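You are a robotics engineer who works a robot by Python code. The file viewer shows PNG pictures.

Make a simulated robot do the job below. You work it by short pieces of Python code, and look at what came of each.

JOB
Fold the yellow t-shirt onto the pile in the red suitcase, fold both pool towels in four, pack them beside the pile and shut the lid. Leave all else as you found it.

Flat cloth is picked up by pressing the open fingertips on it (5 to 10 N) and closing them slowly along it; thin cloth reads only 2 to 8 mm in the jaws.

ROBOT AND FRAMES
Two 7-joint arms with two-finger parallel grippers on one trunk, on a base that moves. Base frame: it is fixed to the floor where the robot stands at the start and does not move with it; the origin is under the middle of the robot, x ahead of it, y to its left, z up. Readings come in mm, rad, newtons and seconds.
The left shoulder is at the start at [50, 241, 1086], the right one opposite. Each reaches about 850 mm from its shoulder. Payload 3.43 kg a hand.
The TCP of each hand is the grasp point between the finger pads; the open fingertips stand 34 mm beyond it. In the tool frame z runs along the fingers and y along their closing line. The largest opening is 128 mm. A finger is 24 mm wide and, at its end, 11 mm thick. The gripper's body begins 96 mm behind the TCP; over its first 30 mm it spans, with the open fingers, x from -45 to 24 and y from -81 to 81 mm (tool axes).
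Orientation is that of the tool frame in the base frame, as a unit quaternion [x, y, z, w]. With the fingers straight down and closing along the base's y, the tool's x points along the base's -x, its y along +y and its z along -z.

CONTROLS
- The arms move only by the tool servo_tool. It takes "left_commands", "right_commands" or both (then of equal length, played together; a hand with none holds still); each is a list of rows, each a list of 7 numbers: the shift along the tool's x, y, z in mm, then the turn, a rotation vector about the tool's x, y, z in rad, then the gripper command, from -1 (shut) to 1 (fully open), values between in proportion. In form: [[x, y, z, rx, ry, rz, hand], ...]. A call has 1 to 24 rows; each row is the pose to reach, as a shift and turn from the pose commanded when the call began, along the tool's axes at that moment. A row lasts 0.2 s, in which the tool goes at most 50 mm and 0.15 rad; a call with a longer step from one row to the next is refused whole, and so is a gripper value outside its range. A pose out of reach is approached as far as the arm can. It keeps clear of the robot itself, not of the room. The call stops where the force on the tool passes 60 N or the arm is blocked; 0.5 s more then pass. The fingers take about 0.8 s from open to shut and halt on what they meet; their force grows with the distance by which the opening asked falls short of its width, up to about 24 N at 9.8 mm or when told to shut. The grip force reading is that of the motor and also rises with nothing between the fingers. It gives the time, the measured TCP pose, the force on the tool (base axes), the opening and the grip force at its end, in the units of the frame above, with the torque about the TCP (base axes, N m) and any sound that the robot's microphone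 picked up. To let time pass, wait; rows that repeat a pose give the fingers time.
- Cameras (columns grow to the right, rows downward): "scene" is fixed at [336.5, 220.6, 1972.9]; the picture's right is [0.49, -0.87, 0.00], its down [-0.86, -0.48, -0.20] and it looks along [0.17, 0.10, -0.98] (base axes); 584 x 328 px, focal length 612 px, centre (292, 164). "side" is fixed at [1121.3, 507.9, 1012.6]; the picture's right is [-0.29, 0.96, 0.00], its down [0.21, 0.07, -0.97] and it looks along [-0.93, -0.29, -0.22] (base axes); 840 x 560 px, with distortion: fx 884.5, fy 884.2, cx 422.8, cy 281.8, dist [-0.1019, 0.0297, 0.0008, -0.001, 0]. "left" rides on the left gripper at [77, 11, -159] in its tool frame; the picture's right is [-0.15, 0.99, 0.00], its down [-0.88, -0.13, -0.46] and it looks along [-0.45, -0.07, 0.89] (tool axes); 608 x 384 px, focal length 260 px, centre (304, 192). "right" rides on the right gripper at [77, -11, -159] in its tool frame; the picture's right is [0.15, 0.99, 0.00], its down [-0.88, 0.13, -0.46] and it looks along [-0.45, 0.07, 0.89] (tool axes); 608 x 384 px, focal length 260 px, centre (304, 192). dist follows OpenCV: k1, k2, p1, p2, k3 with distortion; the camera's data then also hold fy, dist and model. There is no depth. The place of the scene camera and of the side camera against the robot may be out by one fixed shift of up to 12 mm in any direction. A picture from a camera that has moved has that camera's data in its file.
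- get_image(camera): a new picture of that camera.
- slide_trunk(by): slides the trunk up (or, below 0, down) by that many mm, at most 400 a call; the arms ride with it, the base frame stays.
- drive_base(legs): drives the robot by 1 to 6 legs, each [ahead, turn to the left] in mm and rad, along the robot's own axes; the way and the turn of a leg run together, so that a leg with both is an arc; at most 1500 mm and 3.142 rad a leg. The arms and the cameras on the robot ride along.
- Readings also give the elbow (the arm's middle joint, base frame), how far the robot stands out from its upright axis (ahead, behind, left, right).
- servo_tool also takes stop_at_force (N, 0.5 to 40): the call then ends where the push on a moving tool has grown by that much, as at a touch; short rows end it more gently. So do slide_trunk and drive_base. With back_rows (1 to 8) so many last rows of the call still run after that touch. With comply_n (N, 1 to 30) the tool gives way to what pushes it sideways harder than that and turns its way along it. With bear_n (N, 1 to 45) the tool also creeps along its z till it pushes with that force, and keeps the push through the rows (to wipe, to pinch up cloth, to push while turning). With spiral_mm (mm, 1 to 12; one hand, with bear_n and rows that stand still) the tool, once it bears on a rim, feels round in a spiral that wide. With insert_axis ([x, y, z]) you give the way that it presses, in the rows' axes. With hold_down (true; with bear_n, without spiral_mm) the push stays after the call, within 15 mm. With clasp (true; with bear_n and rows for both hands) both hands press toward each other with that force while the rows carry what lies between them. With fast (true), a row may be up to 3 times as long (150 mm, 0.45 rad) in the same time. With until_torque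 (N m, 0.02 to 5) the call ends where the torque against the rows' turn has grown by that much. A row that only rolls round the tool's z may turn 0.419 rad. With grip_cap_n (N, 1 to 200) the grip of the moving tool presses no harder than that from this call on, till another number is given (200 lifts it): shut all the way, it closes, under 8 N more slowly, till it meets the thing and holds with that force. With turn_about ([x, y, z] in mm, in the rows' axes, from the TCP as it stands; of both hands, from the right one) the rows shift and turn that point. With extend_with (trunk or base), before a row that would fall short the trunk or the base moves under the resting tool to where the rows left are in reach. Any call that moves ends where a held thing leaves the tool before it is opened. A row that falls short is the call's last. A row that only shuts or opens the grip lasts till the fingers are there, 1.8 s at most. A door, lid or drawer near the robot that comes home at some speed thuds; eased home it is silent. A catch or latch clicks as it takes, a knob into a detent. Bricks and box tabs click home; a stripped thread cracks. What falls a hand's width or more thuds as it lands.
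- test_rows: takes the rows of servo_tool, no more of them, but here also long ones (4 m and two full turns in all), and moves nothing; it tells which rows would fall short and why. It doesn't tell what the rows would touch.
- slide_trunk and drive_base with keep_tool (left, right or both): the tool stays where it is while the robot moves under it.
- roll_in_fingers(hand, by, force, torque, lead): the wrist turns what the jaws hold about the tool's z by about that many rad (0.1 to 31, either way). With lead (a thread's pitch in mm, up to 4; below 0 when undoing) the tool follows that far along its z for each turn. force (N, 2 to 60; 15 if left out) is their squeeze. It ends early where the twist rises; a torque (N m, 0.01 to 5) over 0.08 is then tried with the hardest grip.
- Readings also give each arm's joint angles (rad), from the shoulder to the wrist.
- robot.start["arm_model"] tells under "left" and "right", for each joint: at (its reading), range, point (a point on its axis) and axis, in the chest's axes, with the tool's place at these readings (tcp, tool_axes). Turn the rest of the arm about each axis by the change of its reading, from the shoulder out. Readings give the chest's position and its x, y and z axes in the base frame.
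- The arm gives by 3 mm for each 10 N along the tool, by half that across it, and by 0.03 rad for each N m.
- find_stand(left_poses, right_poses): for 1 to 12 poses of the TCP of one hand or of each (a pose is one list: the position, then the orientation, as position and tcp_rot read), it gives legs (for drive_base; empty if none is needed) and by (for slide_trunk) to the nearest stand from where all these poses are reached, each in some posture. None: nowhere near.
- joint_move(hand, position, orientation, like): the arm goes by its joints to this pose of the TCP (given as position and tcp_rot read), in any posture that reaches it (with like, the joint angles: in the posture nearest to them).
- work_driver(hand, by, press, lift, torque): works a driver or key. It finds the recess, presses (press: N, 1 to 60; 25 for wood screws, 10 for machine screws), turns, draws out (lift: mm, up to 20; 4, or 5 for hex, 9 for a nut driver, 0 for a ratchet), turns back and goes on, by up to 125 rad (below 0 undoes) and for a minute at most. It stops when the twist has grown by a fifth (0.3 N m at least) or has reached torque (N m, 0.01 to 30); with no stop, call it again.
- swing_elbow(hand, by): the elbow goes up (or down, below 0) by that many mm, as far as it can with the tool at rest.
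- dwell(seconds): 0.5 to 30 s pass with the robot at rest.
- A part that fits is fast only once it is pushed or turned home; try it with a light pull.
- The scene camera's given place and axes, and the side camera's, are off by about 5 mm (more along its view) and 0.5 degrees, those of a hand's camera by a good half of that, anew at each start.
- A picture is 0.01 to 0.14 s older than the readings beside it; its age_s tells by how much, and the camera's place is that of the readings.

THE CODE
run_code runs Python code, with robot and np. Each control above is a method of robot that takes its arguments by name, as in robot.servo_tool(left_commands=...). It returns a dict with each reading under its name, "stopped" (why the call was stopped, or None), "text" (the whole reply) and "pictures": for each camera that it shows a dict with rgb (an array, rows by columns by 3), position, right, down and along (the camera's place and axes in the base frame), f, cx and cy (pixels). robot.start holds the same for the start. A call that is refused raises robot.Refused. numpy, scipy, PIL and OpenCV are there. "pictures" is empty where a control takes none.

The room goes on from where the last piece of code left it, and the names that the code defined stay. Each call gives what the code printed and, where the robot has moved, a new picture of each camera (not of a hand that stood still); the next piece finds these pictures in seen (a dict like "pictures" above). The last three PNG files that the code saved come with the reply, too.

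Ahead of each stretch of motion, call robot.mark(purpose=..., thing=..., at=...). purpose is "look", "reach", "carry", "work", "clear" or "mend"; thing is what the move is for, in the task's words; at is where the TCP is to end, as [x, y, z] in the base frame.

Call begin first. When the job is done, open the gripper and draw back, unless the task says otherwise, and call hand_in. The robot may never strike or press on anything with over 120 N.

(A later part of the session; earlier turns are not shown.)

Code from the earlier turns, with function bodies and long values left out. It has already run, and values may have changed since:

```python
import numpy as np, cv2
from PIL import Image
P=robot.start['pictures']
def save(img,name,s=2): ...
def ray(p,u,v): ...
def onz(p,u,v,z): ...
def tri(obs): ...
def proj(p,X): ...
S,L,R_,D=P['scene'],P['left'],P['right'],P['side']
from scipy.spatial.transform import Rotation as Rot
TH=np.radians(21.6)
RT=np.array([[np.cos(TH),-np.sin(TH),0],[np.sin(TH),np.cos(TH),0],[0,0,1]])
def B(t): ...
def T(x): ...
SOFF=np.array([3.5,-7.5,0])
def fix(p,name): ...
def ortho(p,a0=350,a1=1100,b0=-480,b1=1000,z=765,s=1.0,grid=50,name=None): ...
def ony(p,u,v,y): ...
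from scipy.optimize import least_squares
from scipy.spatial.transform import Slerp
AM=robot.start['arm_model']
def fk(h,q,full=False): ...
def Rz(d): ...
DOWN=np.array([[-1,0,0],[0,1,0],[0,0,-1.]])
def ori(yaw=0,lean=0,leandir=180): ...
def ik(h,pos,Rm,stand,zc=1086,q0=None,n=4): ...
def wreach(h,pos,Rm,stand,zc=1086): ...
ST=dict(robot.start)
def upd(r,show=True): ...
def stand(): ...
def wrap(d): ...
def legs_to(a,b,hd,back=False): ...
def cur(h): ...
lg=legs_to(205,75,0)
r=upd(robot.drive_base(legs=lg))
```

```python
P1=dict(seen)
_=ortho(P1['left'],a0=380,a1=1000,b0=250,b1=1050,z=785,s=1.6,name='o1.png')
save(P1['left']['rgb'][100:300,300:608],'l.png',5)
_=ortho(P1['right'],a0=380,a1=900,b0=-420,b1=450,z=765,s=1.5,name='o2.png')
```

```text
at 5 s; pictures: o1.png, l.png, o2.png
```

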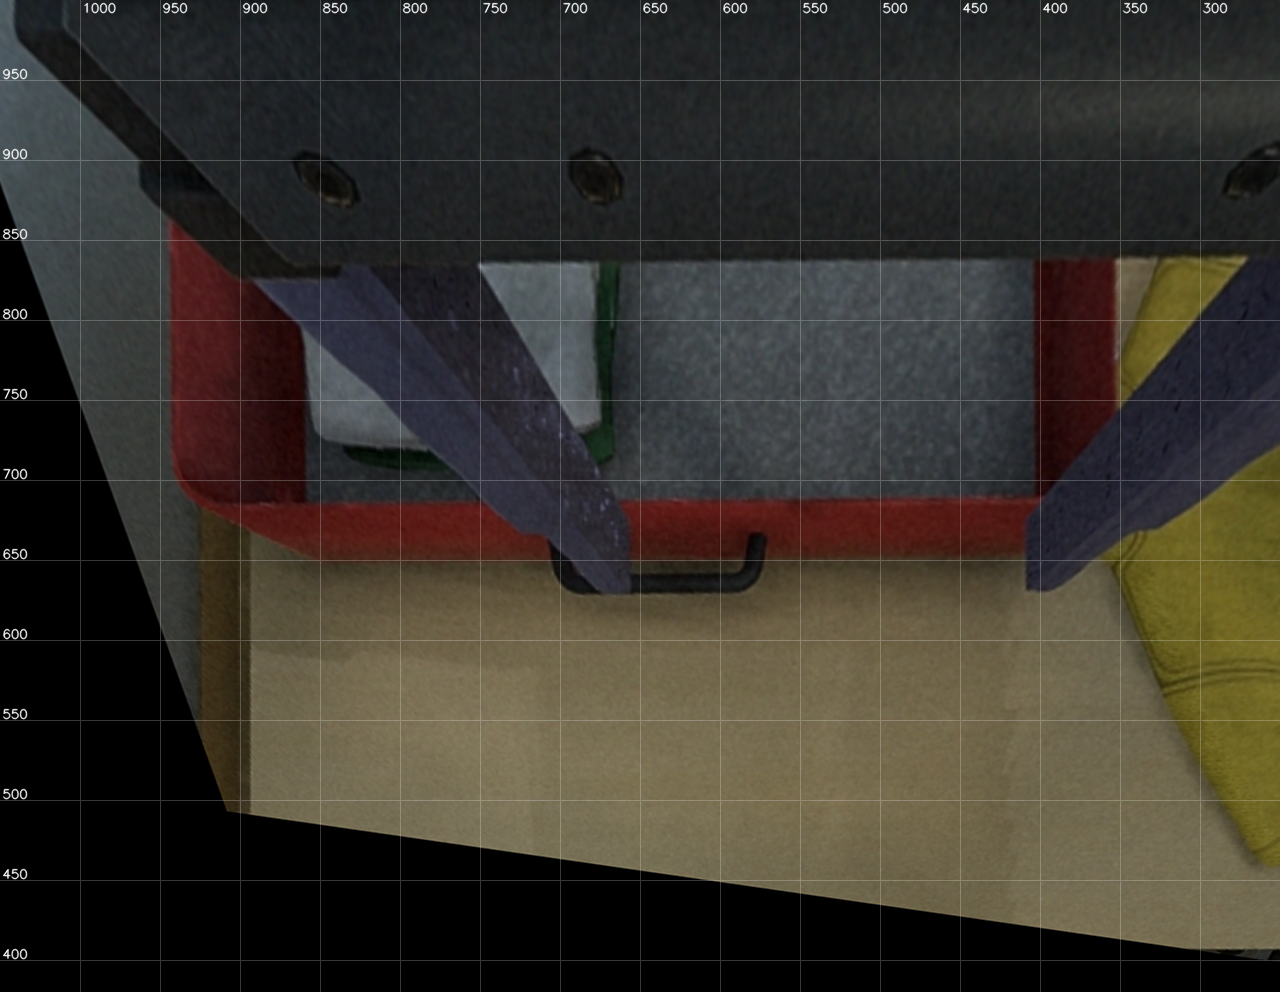

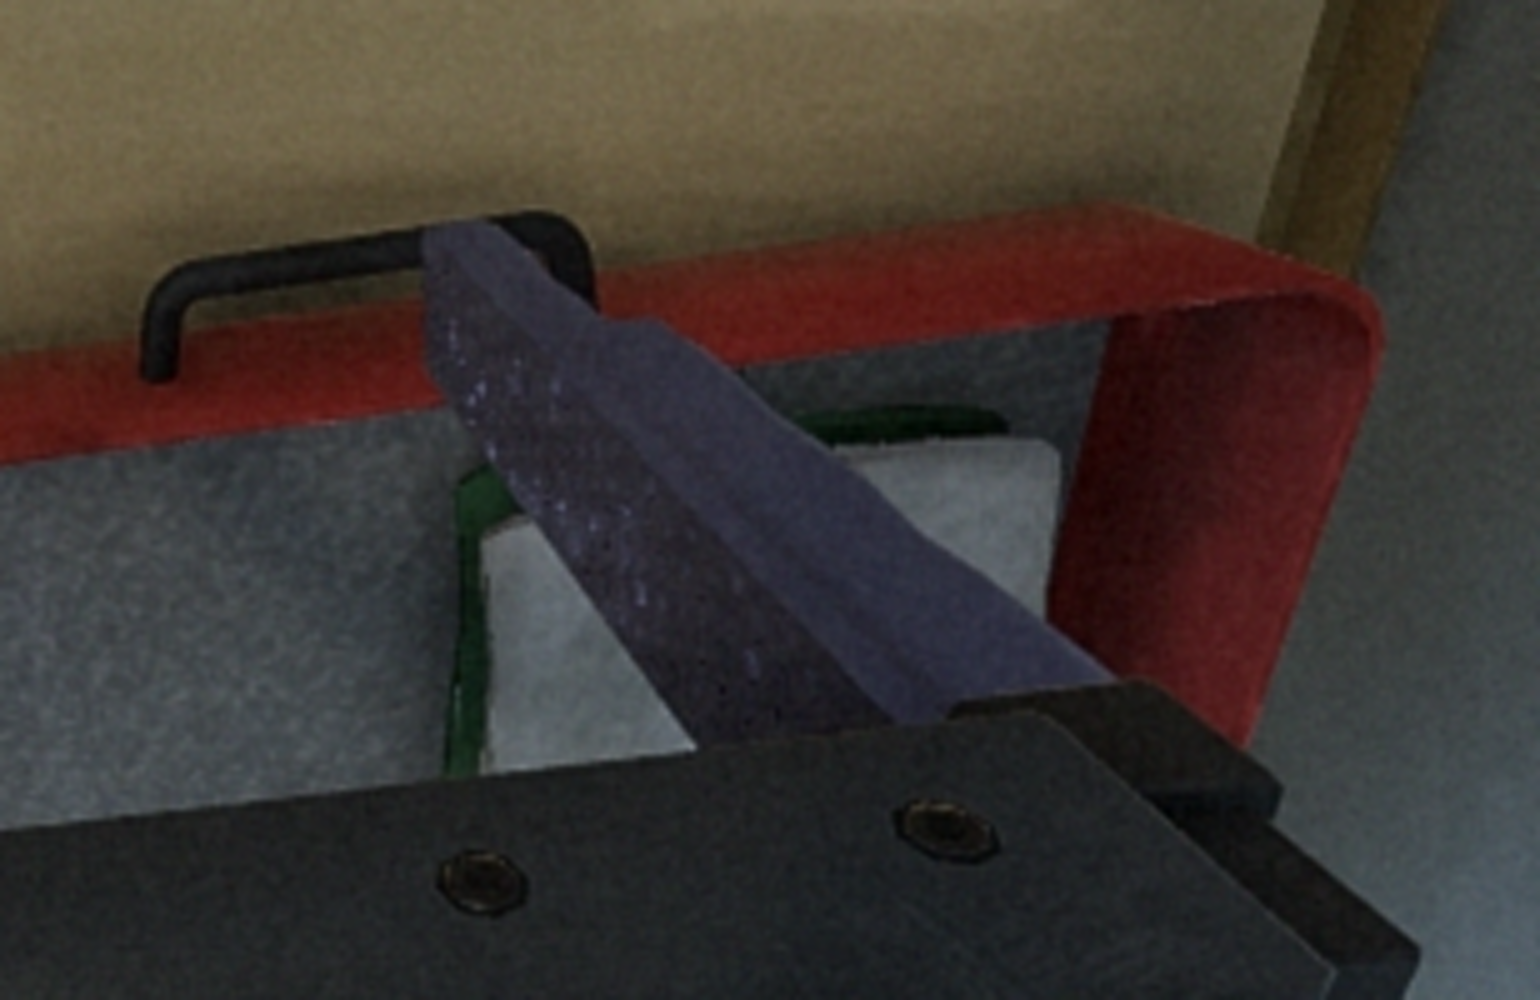

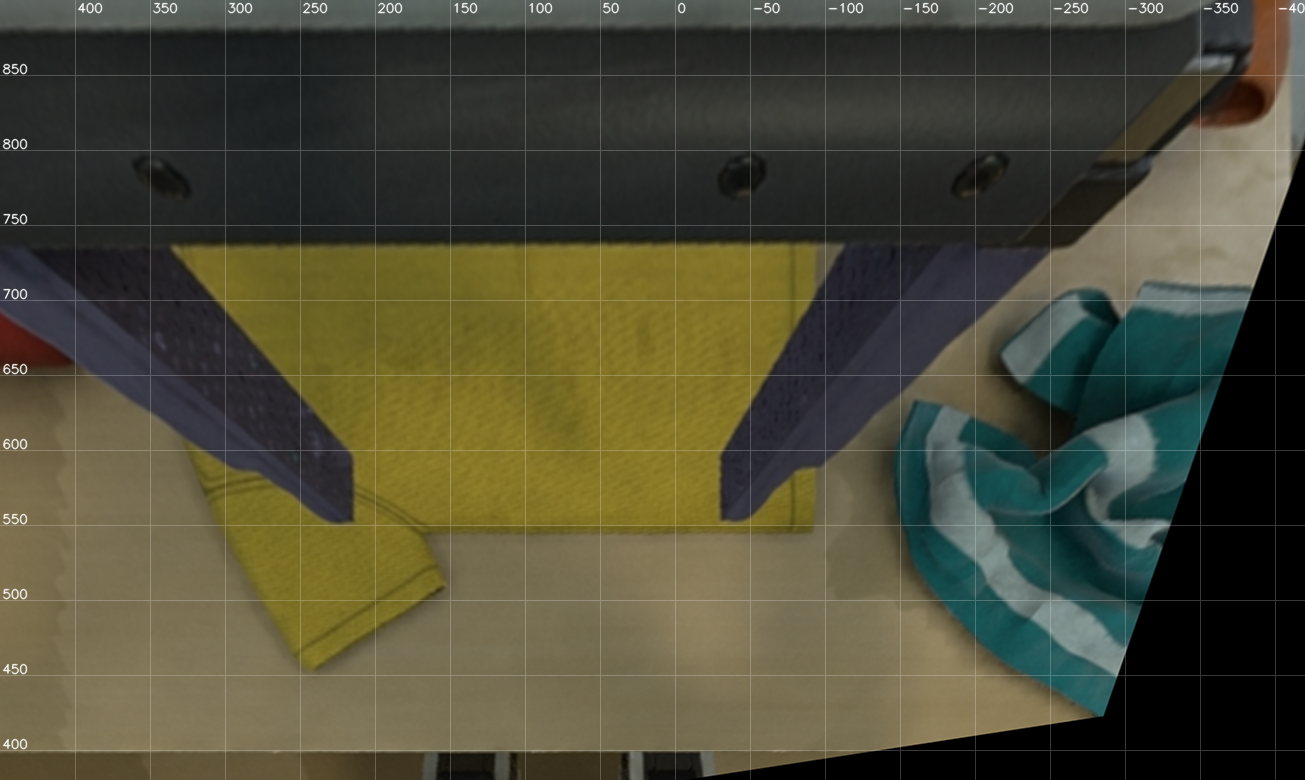

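```python
from scipy.interpolate import PchipInterpolator, CubicSpline
GR={'left':1.0,'right':1.0}
def G(w): return float(np.clip(w/64-1,-1,1))
def torows(h,poses,start=None):
    p0,R0=start if start is not None else cur(h)
    rows=[];prev=None
    for p,Rm,g in poses:
        rv=Rot.from_matrix(R0.T@Rm).as_rotvec()
        if prev is not None and np.linalg.norm(rv)>2 and rv@prev<0:
            n=np.linalg.norm(rv);rv=rv/n*(n-2*np.pi)
        prev=rv
        rows.append([*map(float,R0.T@(np.array(p,float)-p0)),*map(float,rv),float(np.clip(g,-1,1))])
    return rows
def path(h,wps,start=None,ease=(True,True)):
    """wps: list of (row index, pos, R, grip); smooth path from the present pose"""
    p0,R0=start if start is not None else cur(h)
    ts=[0]+[w[0] for w in wps];N=ts[-1]
    Ps=np.array([p0]+[np.array(w[1],float) for w in wps]);Rs=[R0]+[w[2] for w in wps];gs=[GR[h]]+[w[3] for w in wps]
    k=np.arange(1,N+1)/N
    s=k.copy();al=0.55
    if ease==(True,True): s=k-al*np.sin(2*np.pi*k)/(2*np.pi)
    elif ease==(True,False): s=k-al*np.sin(np.pi*k)/np.pi*0.6
    elif ease==(False,True): s=k+al*np.sin(np.pi*k)/np.pi*0.6
    tt=np.clip(s*N,0,N)
    pp=PchipInterpolator(ts,Ps)(tt);rr=Slerp(ts,Rot.from_matrix(np.array(Rs)))(tt).as_matrix();gg=np.interp(tt,ts,gs)
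    return [(pp[i],rr[i],gg[i]) for i in range(N)]
def steps(h,poses,start=None):
    p0,R0=start if start is not None else cur(h)
    ps=[p0]+[x[0] for x in poses];Rs=[R0]+[x[1] for x in poses]
    return round(max(np.linalg.norm(np.array(ps[i+1])-ps[i]) for i in range(len(poses))),1), round(max(Rot.from_matrix(Rs[i].T@Rs[i+1]).magnitude() for i in range(len(poses))),3)
def kw(L,R,sL=None,sR=None):
    k={}
    if L is not None: k['left_commands']=torows('left',L,sL)
    if R is not None: k['right_commands']=torows('right',R,sR)
    return k
def test(L=None,R=None):
    for h,x in(('left',L),('right',R)):
        if x is not None: print(h,len(x),'max step',steps(h,x))
    r=robot.test_rows(**kw(L,R));print(r['text']);return r
def go(L=None,R=None,sL=None,sR=None,show=True,**k):
    r=robot.servo_tool(**kw(L,R,sL,sR),**k)
    if L is not None: GR['left']=L[-1][2]
    if R is not None: GR['right']=R[-1][2]
    upd(r,show)
    extra=[l for l in r['text'].split('\n') if not any(l.startswith(x) for x in('t:','left_','right_','trunk travel','robot x','stands out','chest '))]
    if extra: print(' |',' | '.join(extra))
    return r
def mark(purpose,thing,at): robot.mark(purpose=purpose,thing=thing,at=[float(x) for x in B(at)])
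Lp=path('left',[(11,(520,300,890),ori(-62),G(70)),(17,(503,228,812),ori(-90),G(50))])
Rp=path('right',[(11,(562,-45,880),ori(62),G(66)),(17,(577,-76,812),ori(90),G(44))])
r=test(Lp,Rp);print(r.keys())
```

```text
left 17 max step (np.float64(35.2), 0.153)
right 17 max step (np.float64(21.7), 0.152)
every row is in reach
dict_keys(['stopped', 'text', 'every row is in reach', 'pictures'])
at 5 s; pictures: scene, side
```

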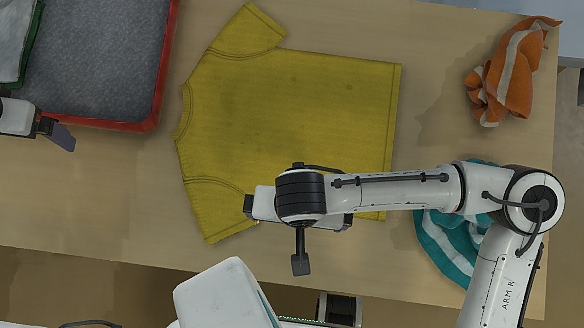

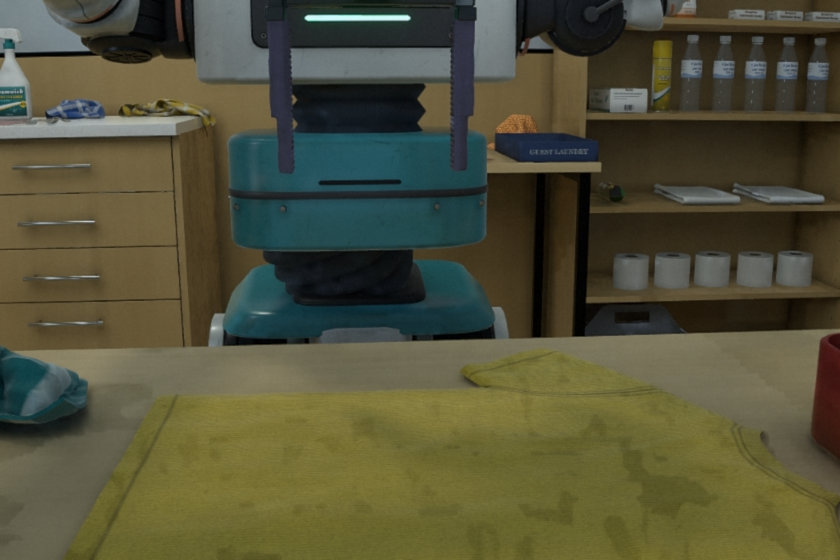

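```python
Lp=path('left',[(12,(520,300,890),ori(-60),G(70)),(19,(503,228,810),ori(-90),G(50))])
Rp=path('right',[(12,(562,-45,880),ori(60),G(66)),(19,(577,-76,810),ori(90),G(44))])
print(steps('left',Lp),steps('right',Rp))
mark('reach','yellow t-shirt',(503,228,810))
r=go(Lp,Rp)
```

```text
(np.float64(32.1), 0.136) (np.float64(19.6), 0.135)
t=9.1 stopped=None
 left: T[502.9 228.1 809.7] w=51.3 gf=0.0 F=[ 0.8 -0.1  0.7] q=[-0.99  2.57  0.79  2.36  1.65 -0.94 -0.  ]
 right: T[577.8 -75.9 809.7] w=44.4 gf=0.1 F=[-0.6  0.   1.7] q=[ 1.43  0.75 -1.55  2.09  1.44 -1.56 -0.22]
 | left joints allow a turn about the tool's z of: [2.967, -2.967] | right joints allow a turn about the tool's z of: [3.142, -2.793]
at 9 s; pictures: scene, right, left, side
```

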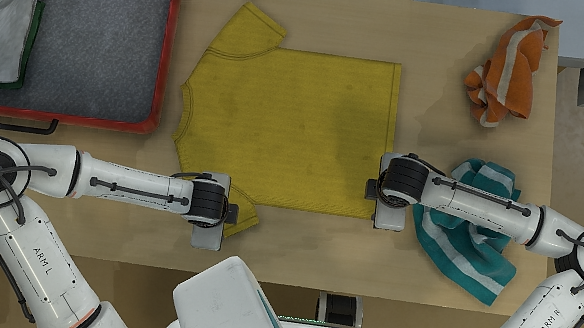

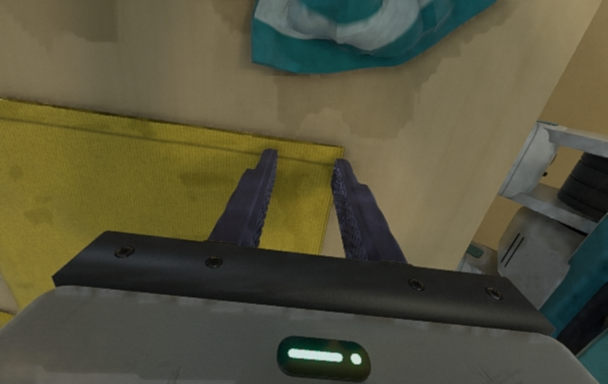

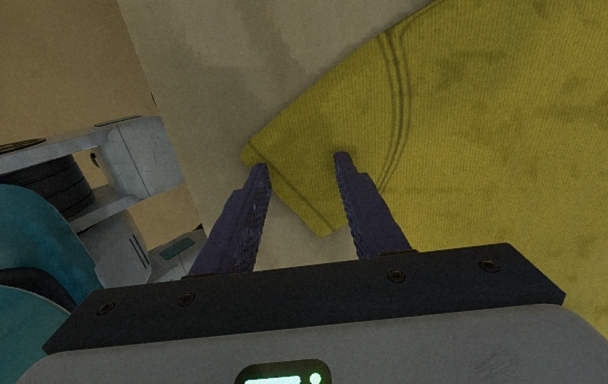

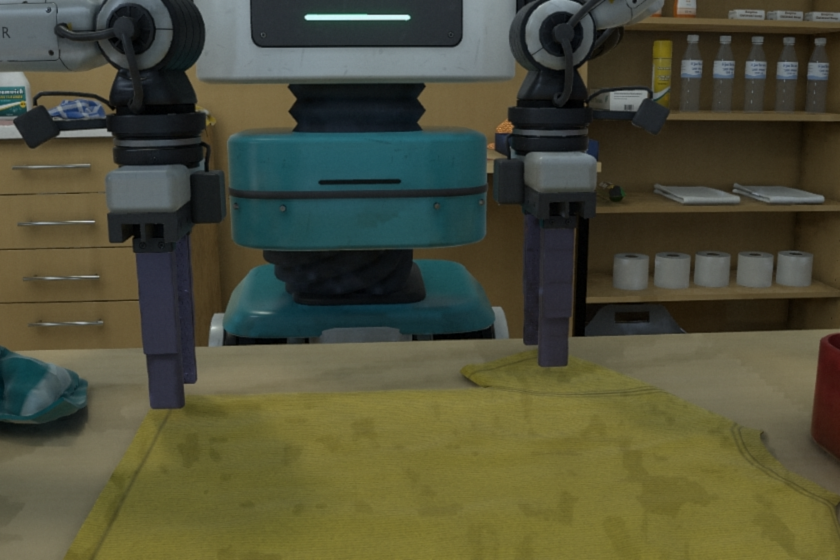

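```python
def still(h,n,g=None): return [[0,0,0,0,0,0,GR[h] if g is None else g] for _ in range(n)]
def raw(L=None,R=None,show=True,**k):
    kk={}
    if L is not None: kk['left_commands']=L
    if R is not None: kk['right_commands']=R
    r=robot.servo_tool(**kk,**k)
    if L is not None: GR['left']=L[-1][6]
    if R is not None: GR['right']=R[-1][6]
    upd(r,show)
    extra=[l for l in r['text'].split('\n') if not any(l.startswith(x) for x in('t:','left_','right_','trunk travel','robot x','stands out','chest ','left joints allow','right joints allow'))]
    if extra: print(' |',' | '.join(extra))
    return r
def closerows(h,w0,inward,n=8,pre=0,post=2,frac=1.0):
    """close from w0; the finger on the 'inward' side (table frame direction) stays where it is"""
    p,Rm=cur(h);sg=np.sign(Rm[:,1]@np.array(inward,float)) if inward is not None else 0
    rows=[[0,0,0,0,0,0,G(w0)] for _ in range(pre)]
    for i in range(1,n+1):
        w=w0*(1-i/n);rows.append([0,float(sg*frac*(w0-max(w,6))/2),0,0,0,0,G(w)])
    return rows+[list(rows[-1]) for _ in range(post)]
mark('reach','yellow t-shirt',(503,228,798))
r=raw(still('left',5),still('right',5),bear_n=7)
```

```text
t=11.1 stopped=None
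 left: T[502.8 227.5 798.9] w=50.3 gf=0.1 F=[ 0.8 -1.1 -1.4] q=[-1.02  2.58  0.78  2.36  1.6  -0.93  0.02]
 right: T[577.5 -76.2 804.1] w=44.4 gf=0.0 F=[-0.6  0.1  2.2] q=[ 1.42  0.75 -1.56  2.09  1.43 -1.55 -0.22]
at 11 s; pictures: scene, right, left, side
```

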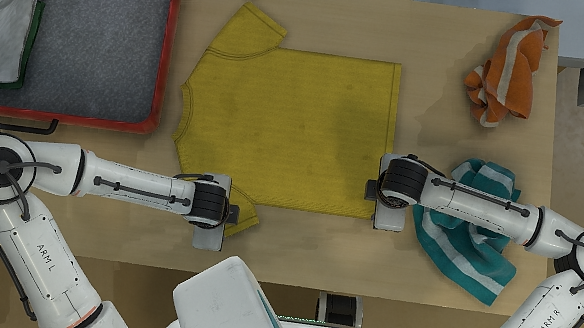

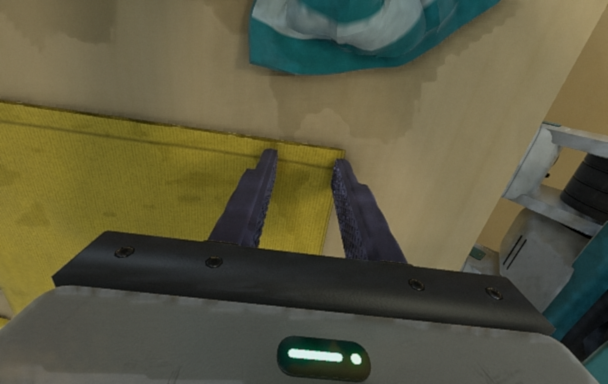

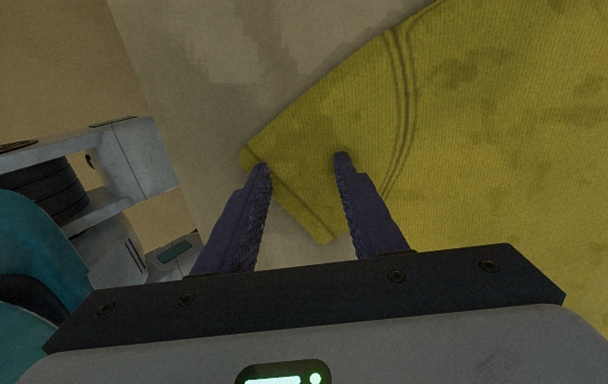

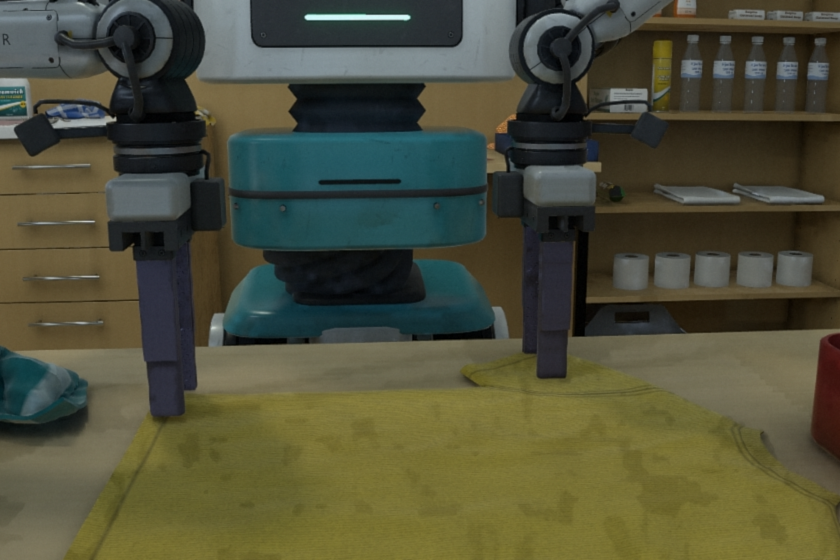

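```python
r=raw(still('left',8),still('right',8),bear_n=8)
```

```text
t=13.0 stopped=None
 left: T[502.8 227.5 796.2] w=50.2 gf=0.1 F=[ 1.  -1.8 10.2] q=[-1.04  2.57  0.78  2.35  1.59 -0.93  0.03]
 right: T[577.1 -75.6 796.5] w=44.3 gf=0.1 F=[-0.6 -0.3  6. ] q=[ 1.4   0.74 -1.57  2.09  1.4  -1.54 -0.22]
at 13 s; pictures: scene, right, side
```

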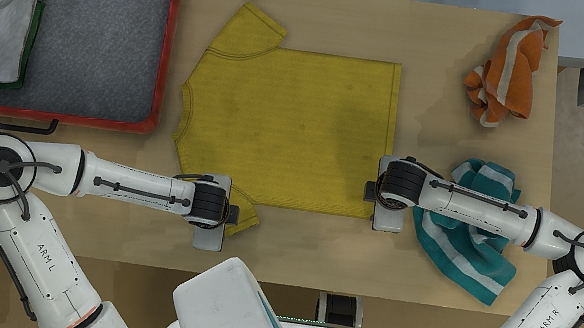

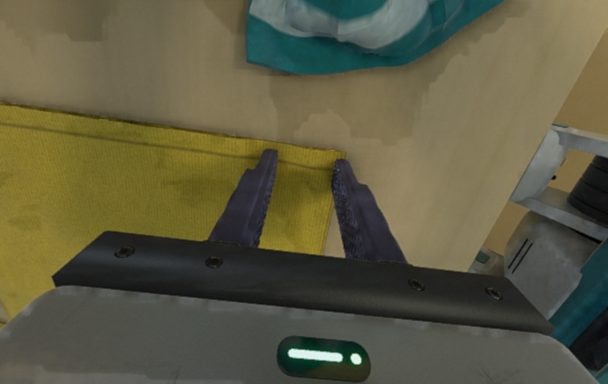

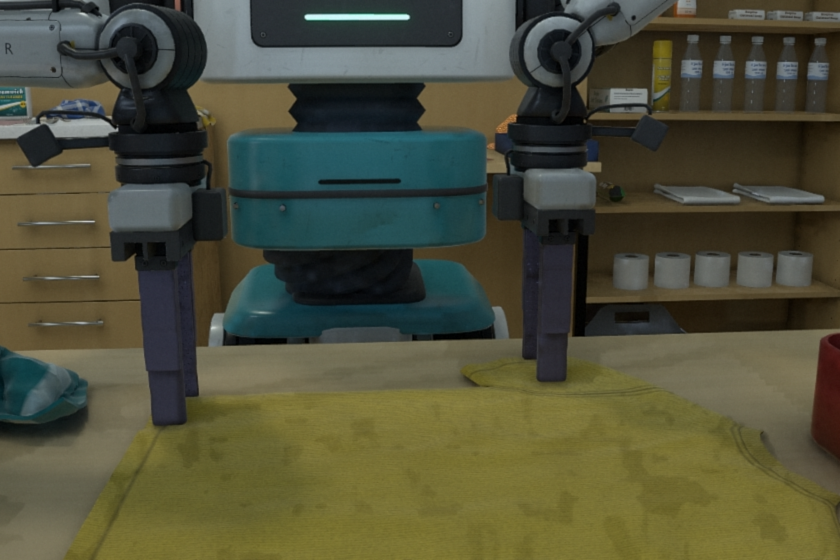

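```python
mark('work','yellow t-shirt',(525,228,796))
r=raw(closerows('left',50,(1,0,0),n=8,pre=1),closerows('right',44,(1,0,0),n=8,pre=1),bear_n=8)
```

```text
t=20.3 stopped=None
 left: T[524.3 227.5 796.4] w=3.8 gf=24.1 F=[-0.1 -0.4  7.2] q=[-1.06  2.56  0.81  2.28  1.62 -0.96 -0.06]
 right: T[595.4 -75.7 796.5] w=7.0 gf=4.7 F=[-2.4 -0.4  8.2] q=[ 1.4   0.73 -1.56  2.02  1.41 -1.54 -0.27]
at 20 s; pictures: scene, right, left, side
```

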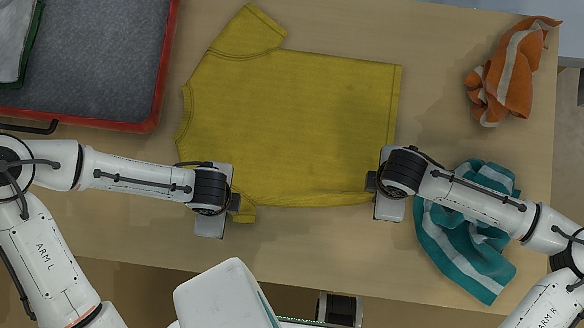

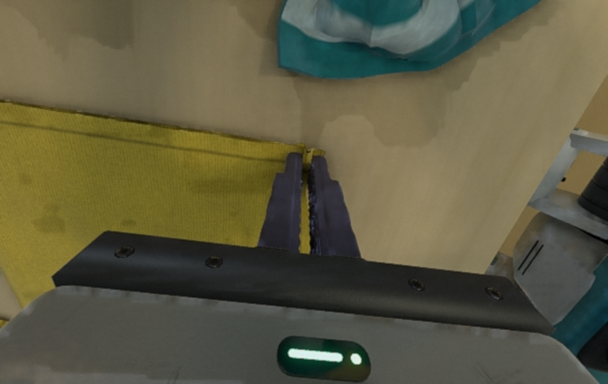

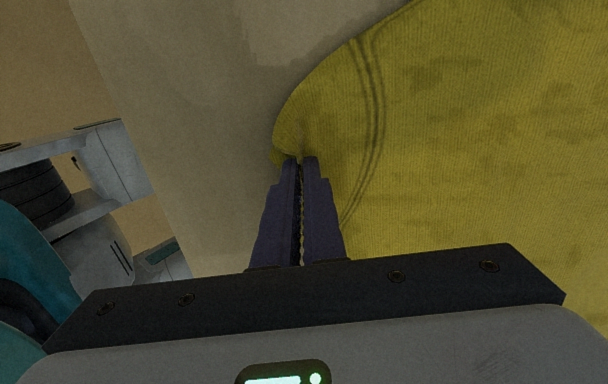

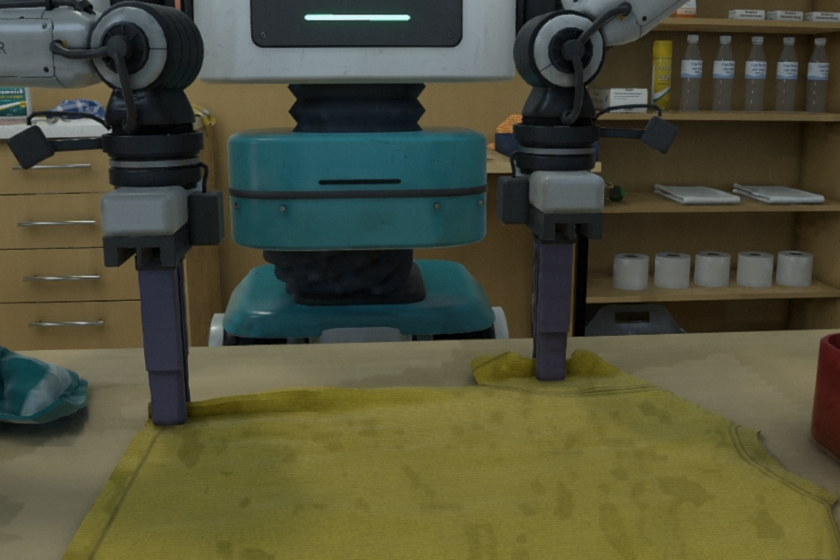

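```python
def look(cam='scene',n=1):
    ps=[robot.get_image(camera=cam) for _ in range(n)]
    p=dict(ps[0]['pictures'][cam])
    if n>1: p['rgb']=np.mean([q['pictures'][cam]['rgb'] for q in ps],0).astype(np.uint8)
    return fix(p,cam)
r=robot.get_image(camera='right');print(r['text'])
pr=r['pictures']['right']
save(np.hstack([pr['rgb'][110:230,240:370],seen['left']['rgb'][110:230,240:370]]),'h.png',6)
_=ortho(look(),b1=500,b0=-200,a0=400,a1=1020,z=763,s=1.6,name='o1.png')
```

```text
taken
at 20 s; pictures: h.png, o1.png
```

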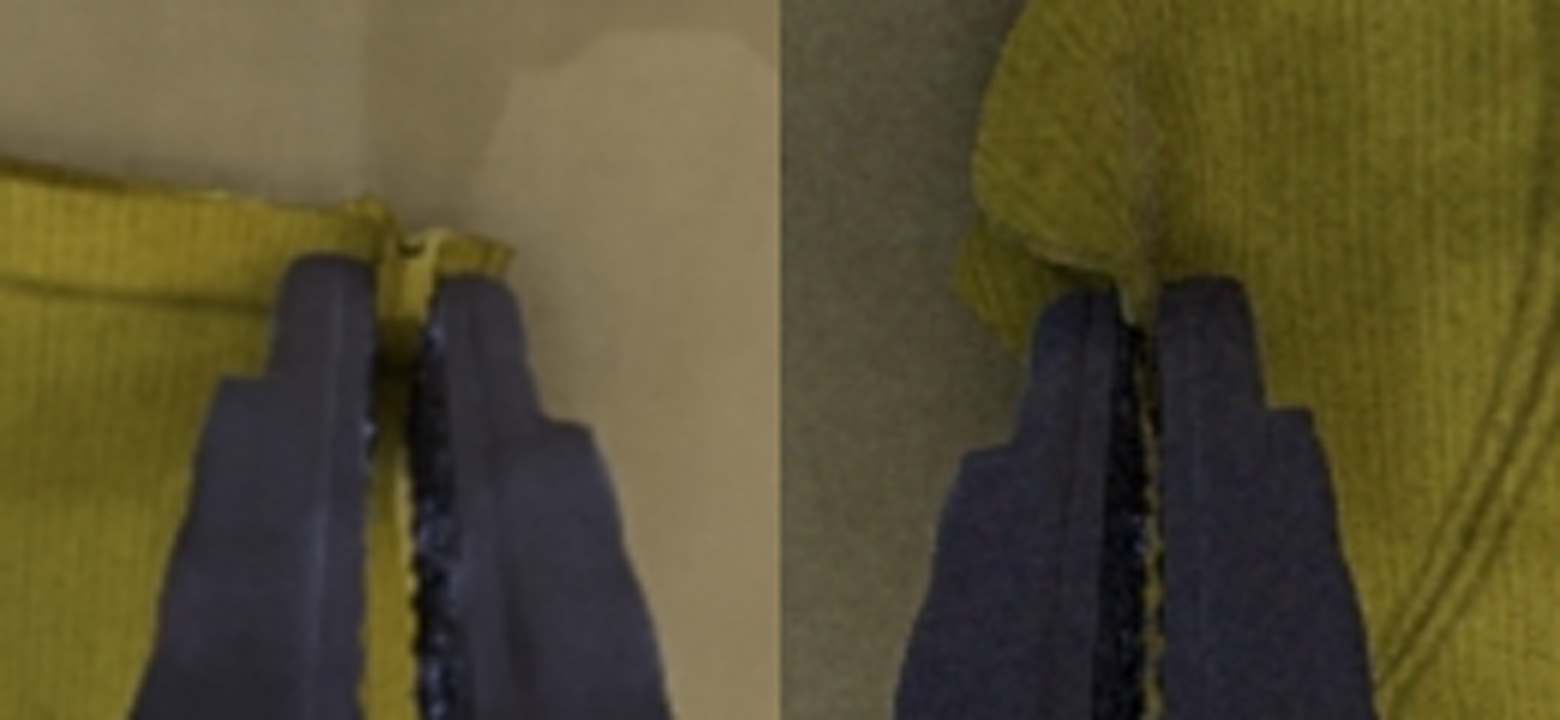

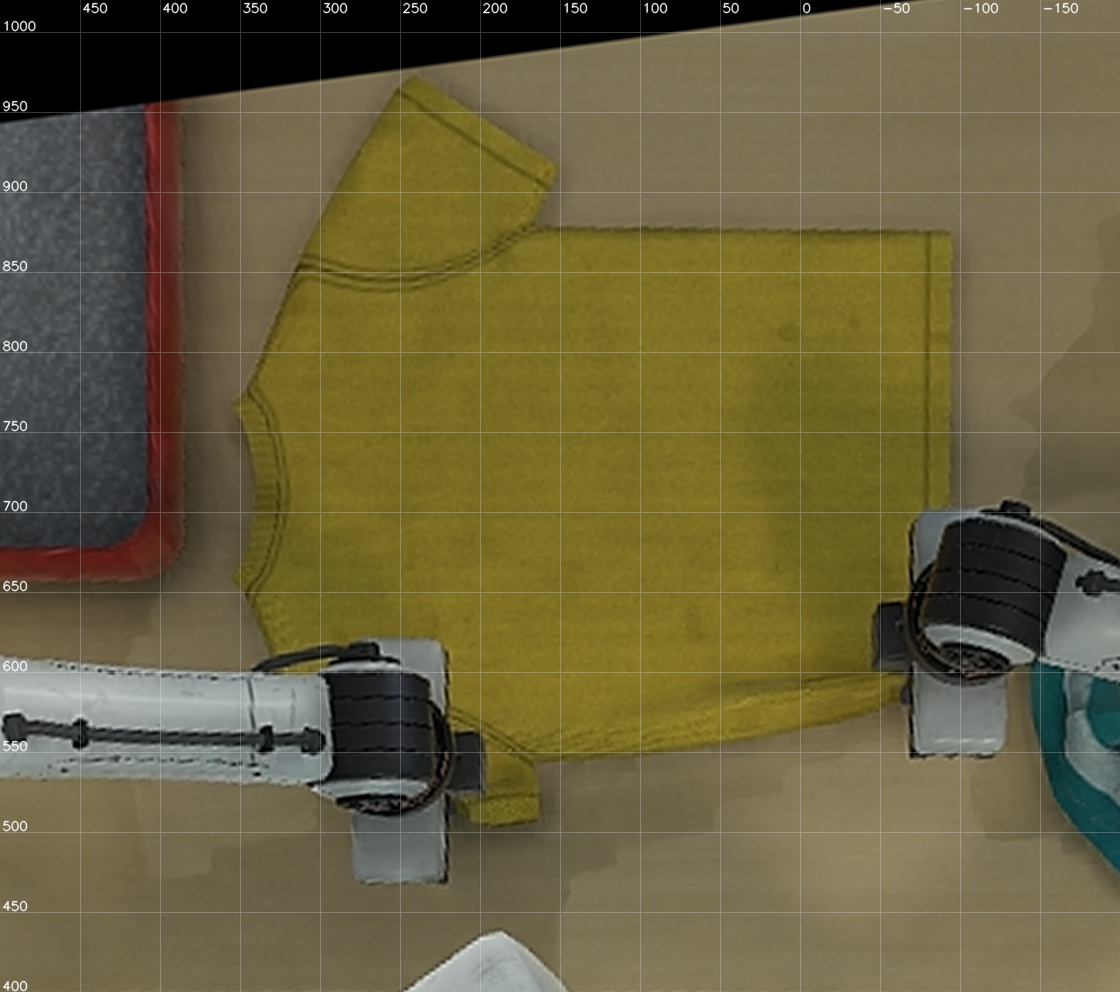

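```python
def tip(p,Rm): return np.array(p,float)-34*Rm[:,2]
def W(n,p,Rm,g): return (n,tip(p,Rm),Rm,g)
Lp=path('left',[W(3,(532,228,785),ori(-90),-1),W(7,(565,228,828),ori(-90),-1),W(11,(625,228,852),ori(-90,5,0),-1),W(15,(688,228,822),ori(-90,11,0),-1),W(19,(716,228,777),ori(-90,16,0),-1)])
Rp=path('right',[W(3,(597,-76,770),ori(90),-1),W(7,(607,-76,783),ori(90,5,0),-1),W(11,(625,-76,790),ori(90,15,0),-1),W(15,(641,-76,785),ori(90,25,0),-1),W(19,(650,-76,777),ori(90,33,0),-1)])
r=test(Lp,Rp)
if r.get('every row is in reach') is not None and 'every row is in reach' in r['text']:
    mark('work','yellow t-shirt',Lp[-1][0])
    r=go(Lp,Rp)
    _=ortho(look(),b1=500,b0=-200,a0=400,a1=1020,z=763,s=1.6,name='o1.png')
```

```text
left 19 max step (np.float64(28.6), 0.037)
right 19 max step (np.float64(10.3), 0.068)
left hand would fall short: row 12, 13, 14, 15, 16, 17, 18, 19 (row 12: joint 1, 2 at its end (1 is at the shoulder); short by 27.0 mm and 0.035 rad; another posture of the arm reaches the last pose; with extend_with the robot looks for a place from which the rows are in reach)
at 20 s; pictures: scene, side
```

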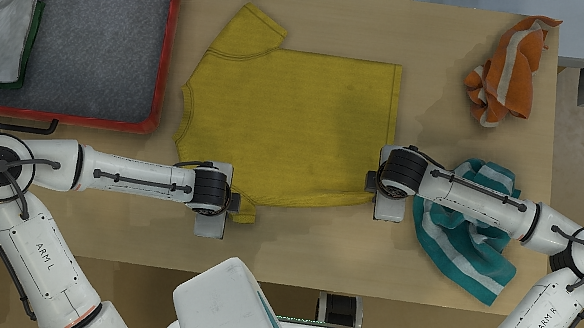

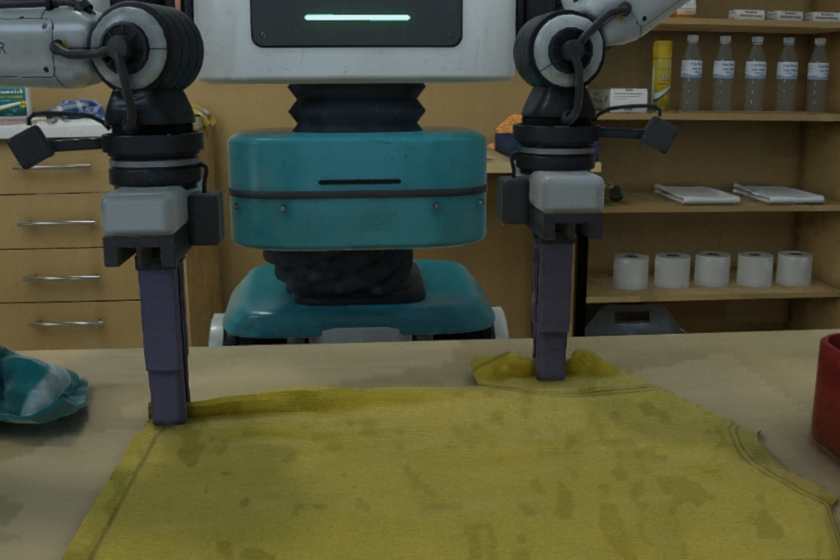

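```python
Lp=path('left',[W(3,(532,228,785),ori(-90),-1),W(7,(565,228,828),ori(-90),-1),W(10,(608,228,848),ori(-90,0,0),-1)])
Rp=path('right',[W(3,(597,-76,770),ori(90),-1),W(7,(607,-76,783),ori(90,5,0),-1),W(10,(620,-76,790),ori(90,12,0),-1)])
r=test(Lp,Rp)
if 'every row is in reach' in r['text']:
    mark('work','yellow t-shirt',Lp[-1][0])
    r=go(Lp,Rp)
    _=ortho(look(),b1=500,b0=-200,a0=400,a1=1020,z=763,s=1.6,name='o1.png')
```

```text
left 10 max step (np.float64(22.4), 0.001)
right 10 max step (np.float64(7.9), 0.044)
every row is in reach
t=22.7 stopped=None
 left: T[608.5 227.9 878.9] w=3.7 gf=23.8 F=[-1.4 -1.1 -1.1] q=[-0.96  2.55  0.93  1.98  1.95 -1.16 -0.42]
 right: T[627.9 -75.9 821. ] w=6.3 gf=2.7 F=[-1.6 -0.   0.4] q=[ 1.44  0.61 -1.5   1.69  1.65 -1.67 -0.48]
 | left joints allow a turn about the tool's z of: [2.618, -3.316] | right joints allow a turn about the tool's z of: [3.491, -2.443]
at 23 s; pictures: scene, right, left, side, o1.png
```

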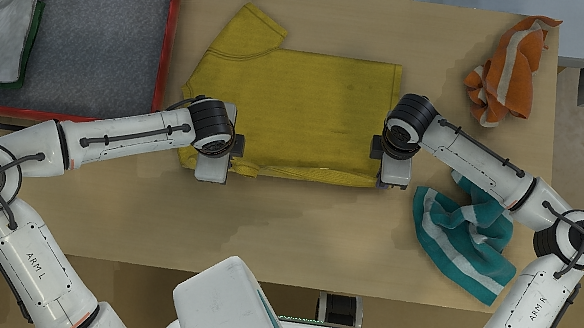

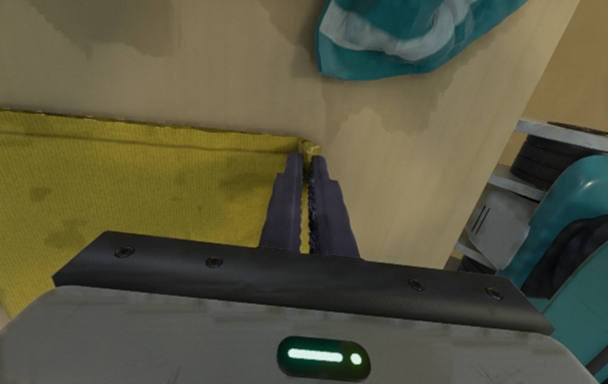

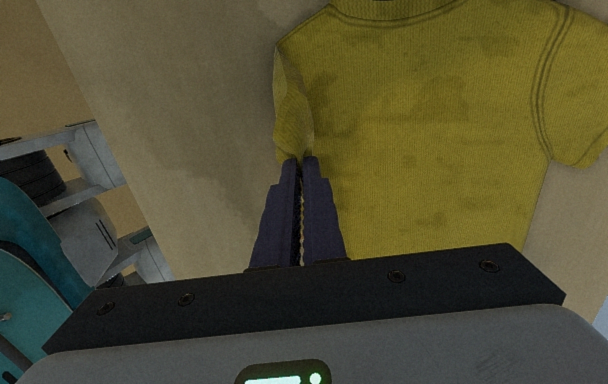

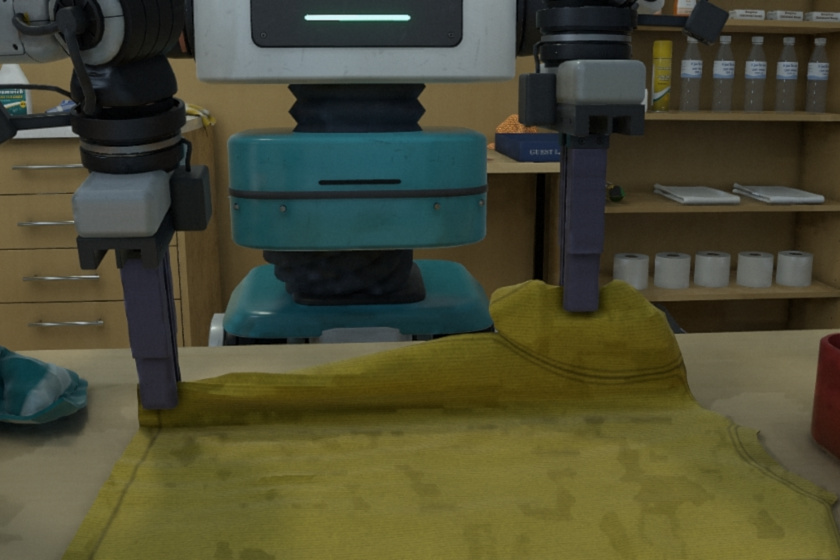

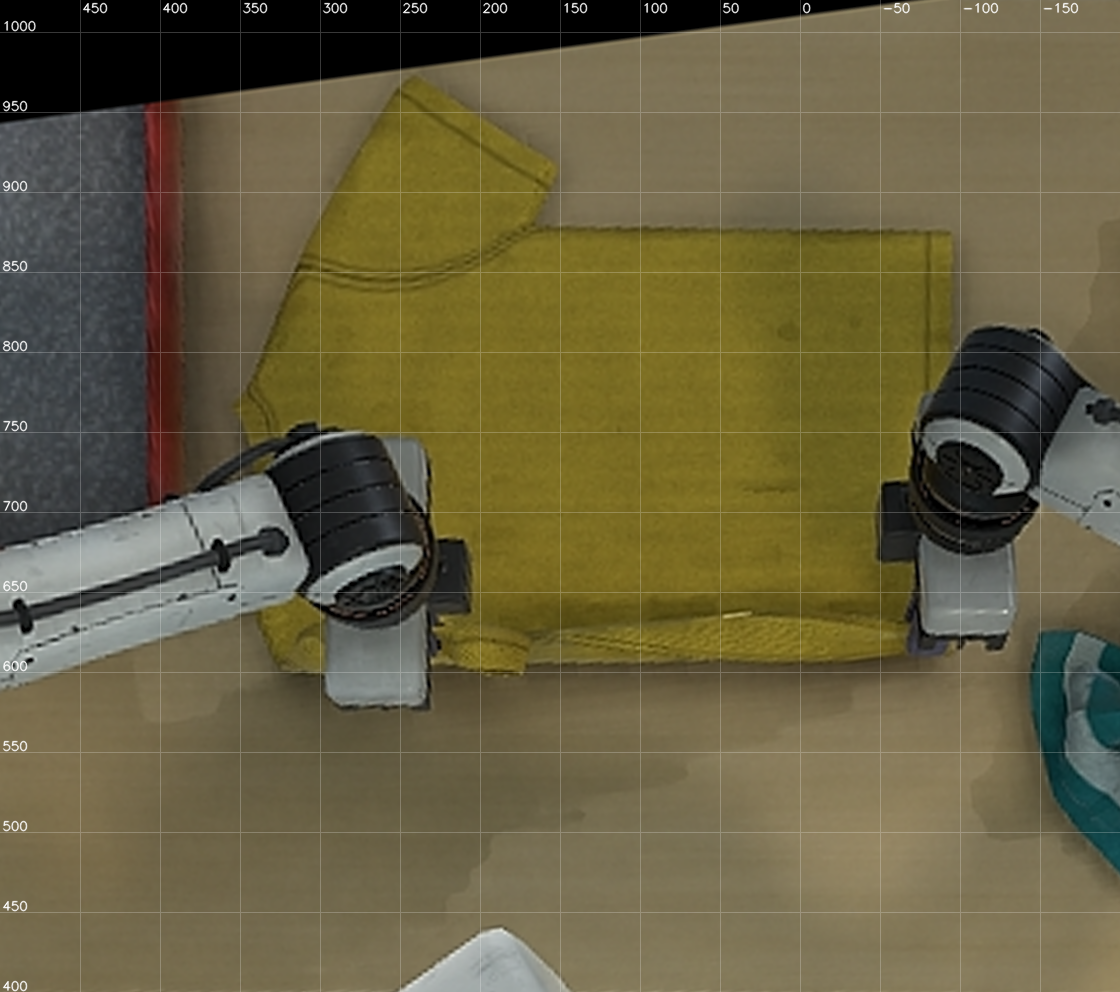

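```python
def cam_in_robot(p,xyh):
    x,y,h=xyh;Rb=Rot.from_euler('z',h).as_matrix();q=dict(p)
    q['position']=Rb.T@(np.array(p['position'])-[x,y,0])
    for k in('right','down','along'): q[k]=Rb.T@np.array(p[k])
    return q
D0=cam_in_robot(P['side'],[0,0,0]);D1=cam_in_robot(P1['side'],[162.6,141.0,0.382])
save(np.hstack([P['side']['rgb'][200:360,170:490],P1['side']['rgb'][200:360,200:520]]),'h.png',2.6)
print('notch L',tri([(D0,272,288),(D1,325,329)]),'notch R',tri([(D0,328,291),(D1,395,329)]))
print('slot',tri([(D0,229,163),(D1,319,182)]),tri([(D0,288,164),(D1,401,182)]))
pr=seen['right'];pl=seen['left']
save(np.hstack([pr['rgb'][100:340,430:608],pl['rgb'][100:340,0:178]]),'h2.png',4)
```

```text
notch L (array([ 33.3, -47.7, 729. ]), [1.1, 1.1]) notch R (array([ 26.4,  34.1, 727. ]), [0.7, 0.7])
slot (array([140. , -46.7, 912.7]), [0.3, 0.3]) (array([141.8,  35.2, 912.7]), [0.4, 0.4])
at 23 s; pictures: h.png, h2.png
```

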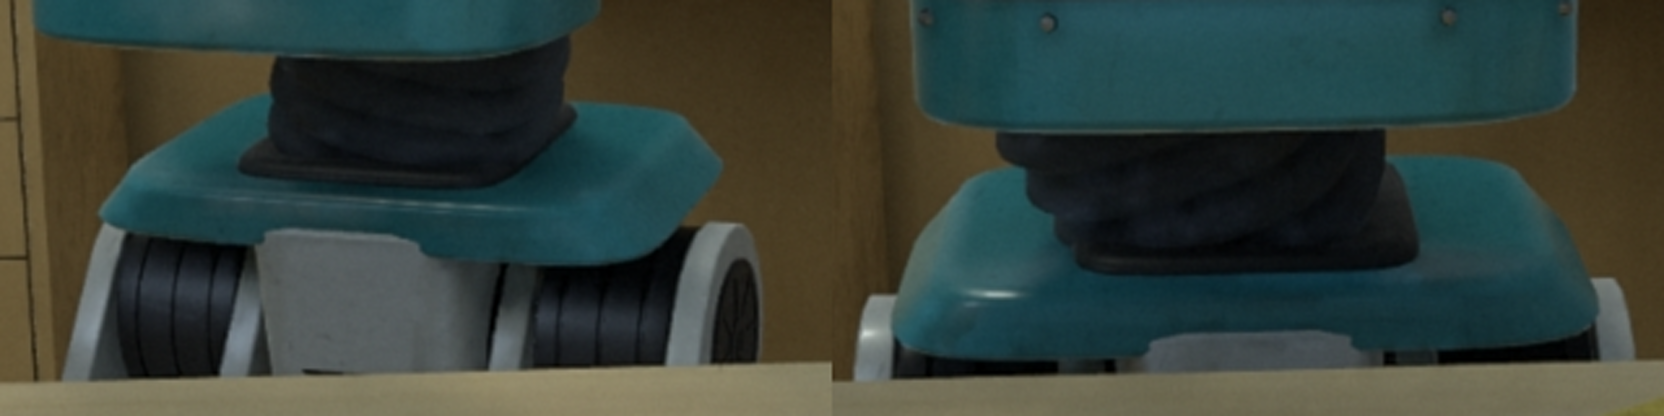

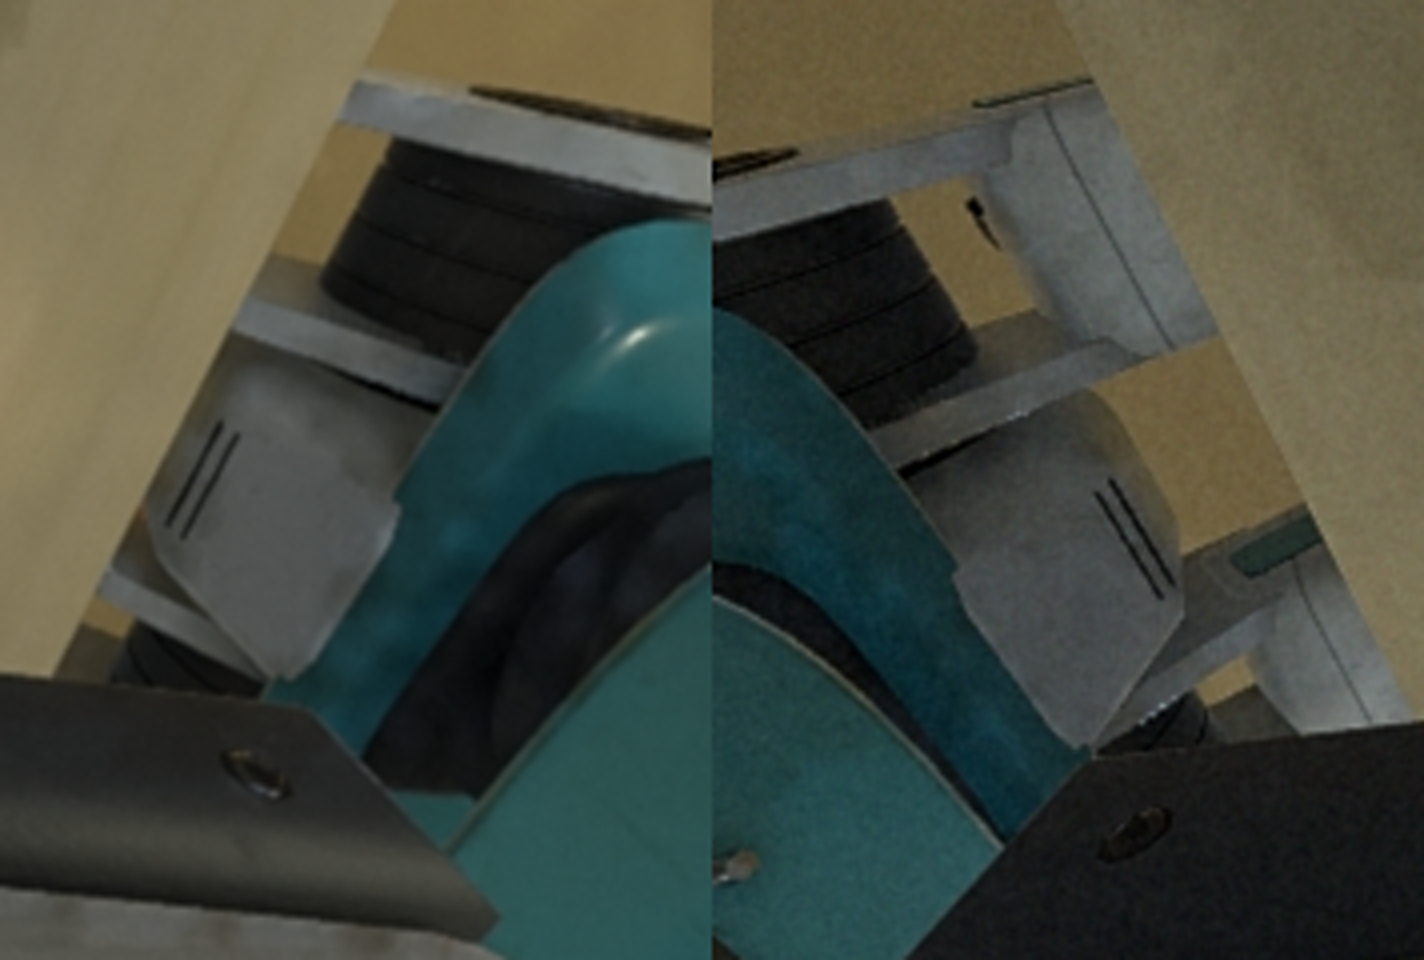

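```python
mark('work','yellow t-shirt',cur('left')[0])
r=upd(robot.drive_base(legs=[[92,-0.175]],keep_tool='both'));print(stand())
Lp=path('left',[W(3,(645,228,846),ori(-90,5,0),-1),W(7,(692,228,816),ori(-90,11,0),-1),W(10,(716,228,777),ori(-90,16,0),-1)])
Rp=path('right',[W(3,(631,-76,789),ori(90,19,0),-1),W(7,(644,-76,784),ori(90,28,0),-1),W(10,(652,-76,777),ori(90,35,0),-1)])
r=test(Lp,Rp)
```

```text
t=27.4 stopped=stopped in leg 1: the robot was blocked (the scanner: something stands in the base's way); the commanded pose is now the measured one
 left: T[606.9 230.5 878.6] w=3.7 gf=24.1 F=[ 0.1 -2.4 -1.7] q=[-0.81  2.3   0.85  2.35  1.86 -1.17 -0.18]
 right: T[628.2 -74.7 821. ] w=6.3 gf=2.3 F=[-1.5  0.7  0.6] q=[ 1.44  0.52 -1.52  1.84  1.66 -1.66 -0.37]
[270.56375671  67.54186521  -6.64580155]
left 10 max step (np.float64(24.1), 0.04)
right 10 max step (np.float64(7.6), 0.059)
every row is in reach
at 27 s; pictures: scene, side
```

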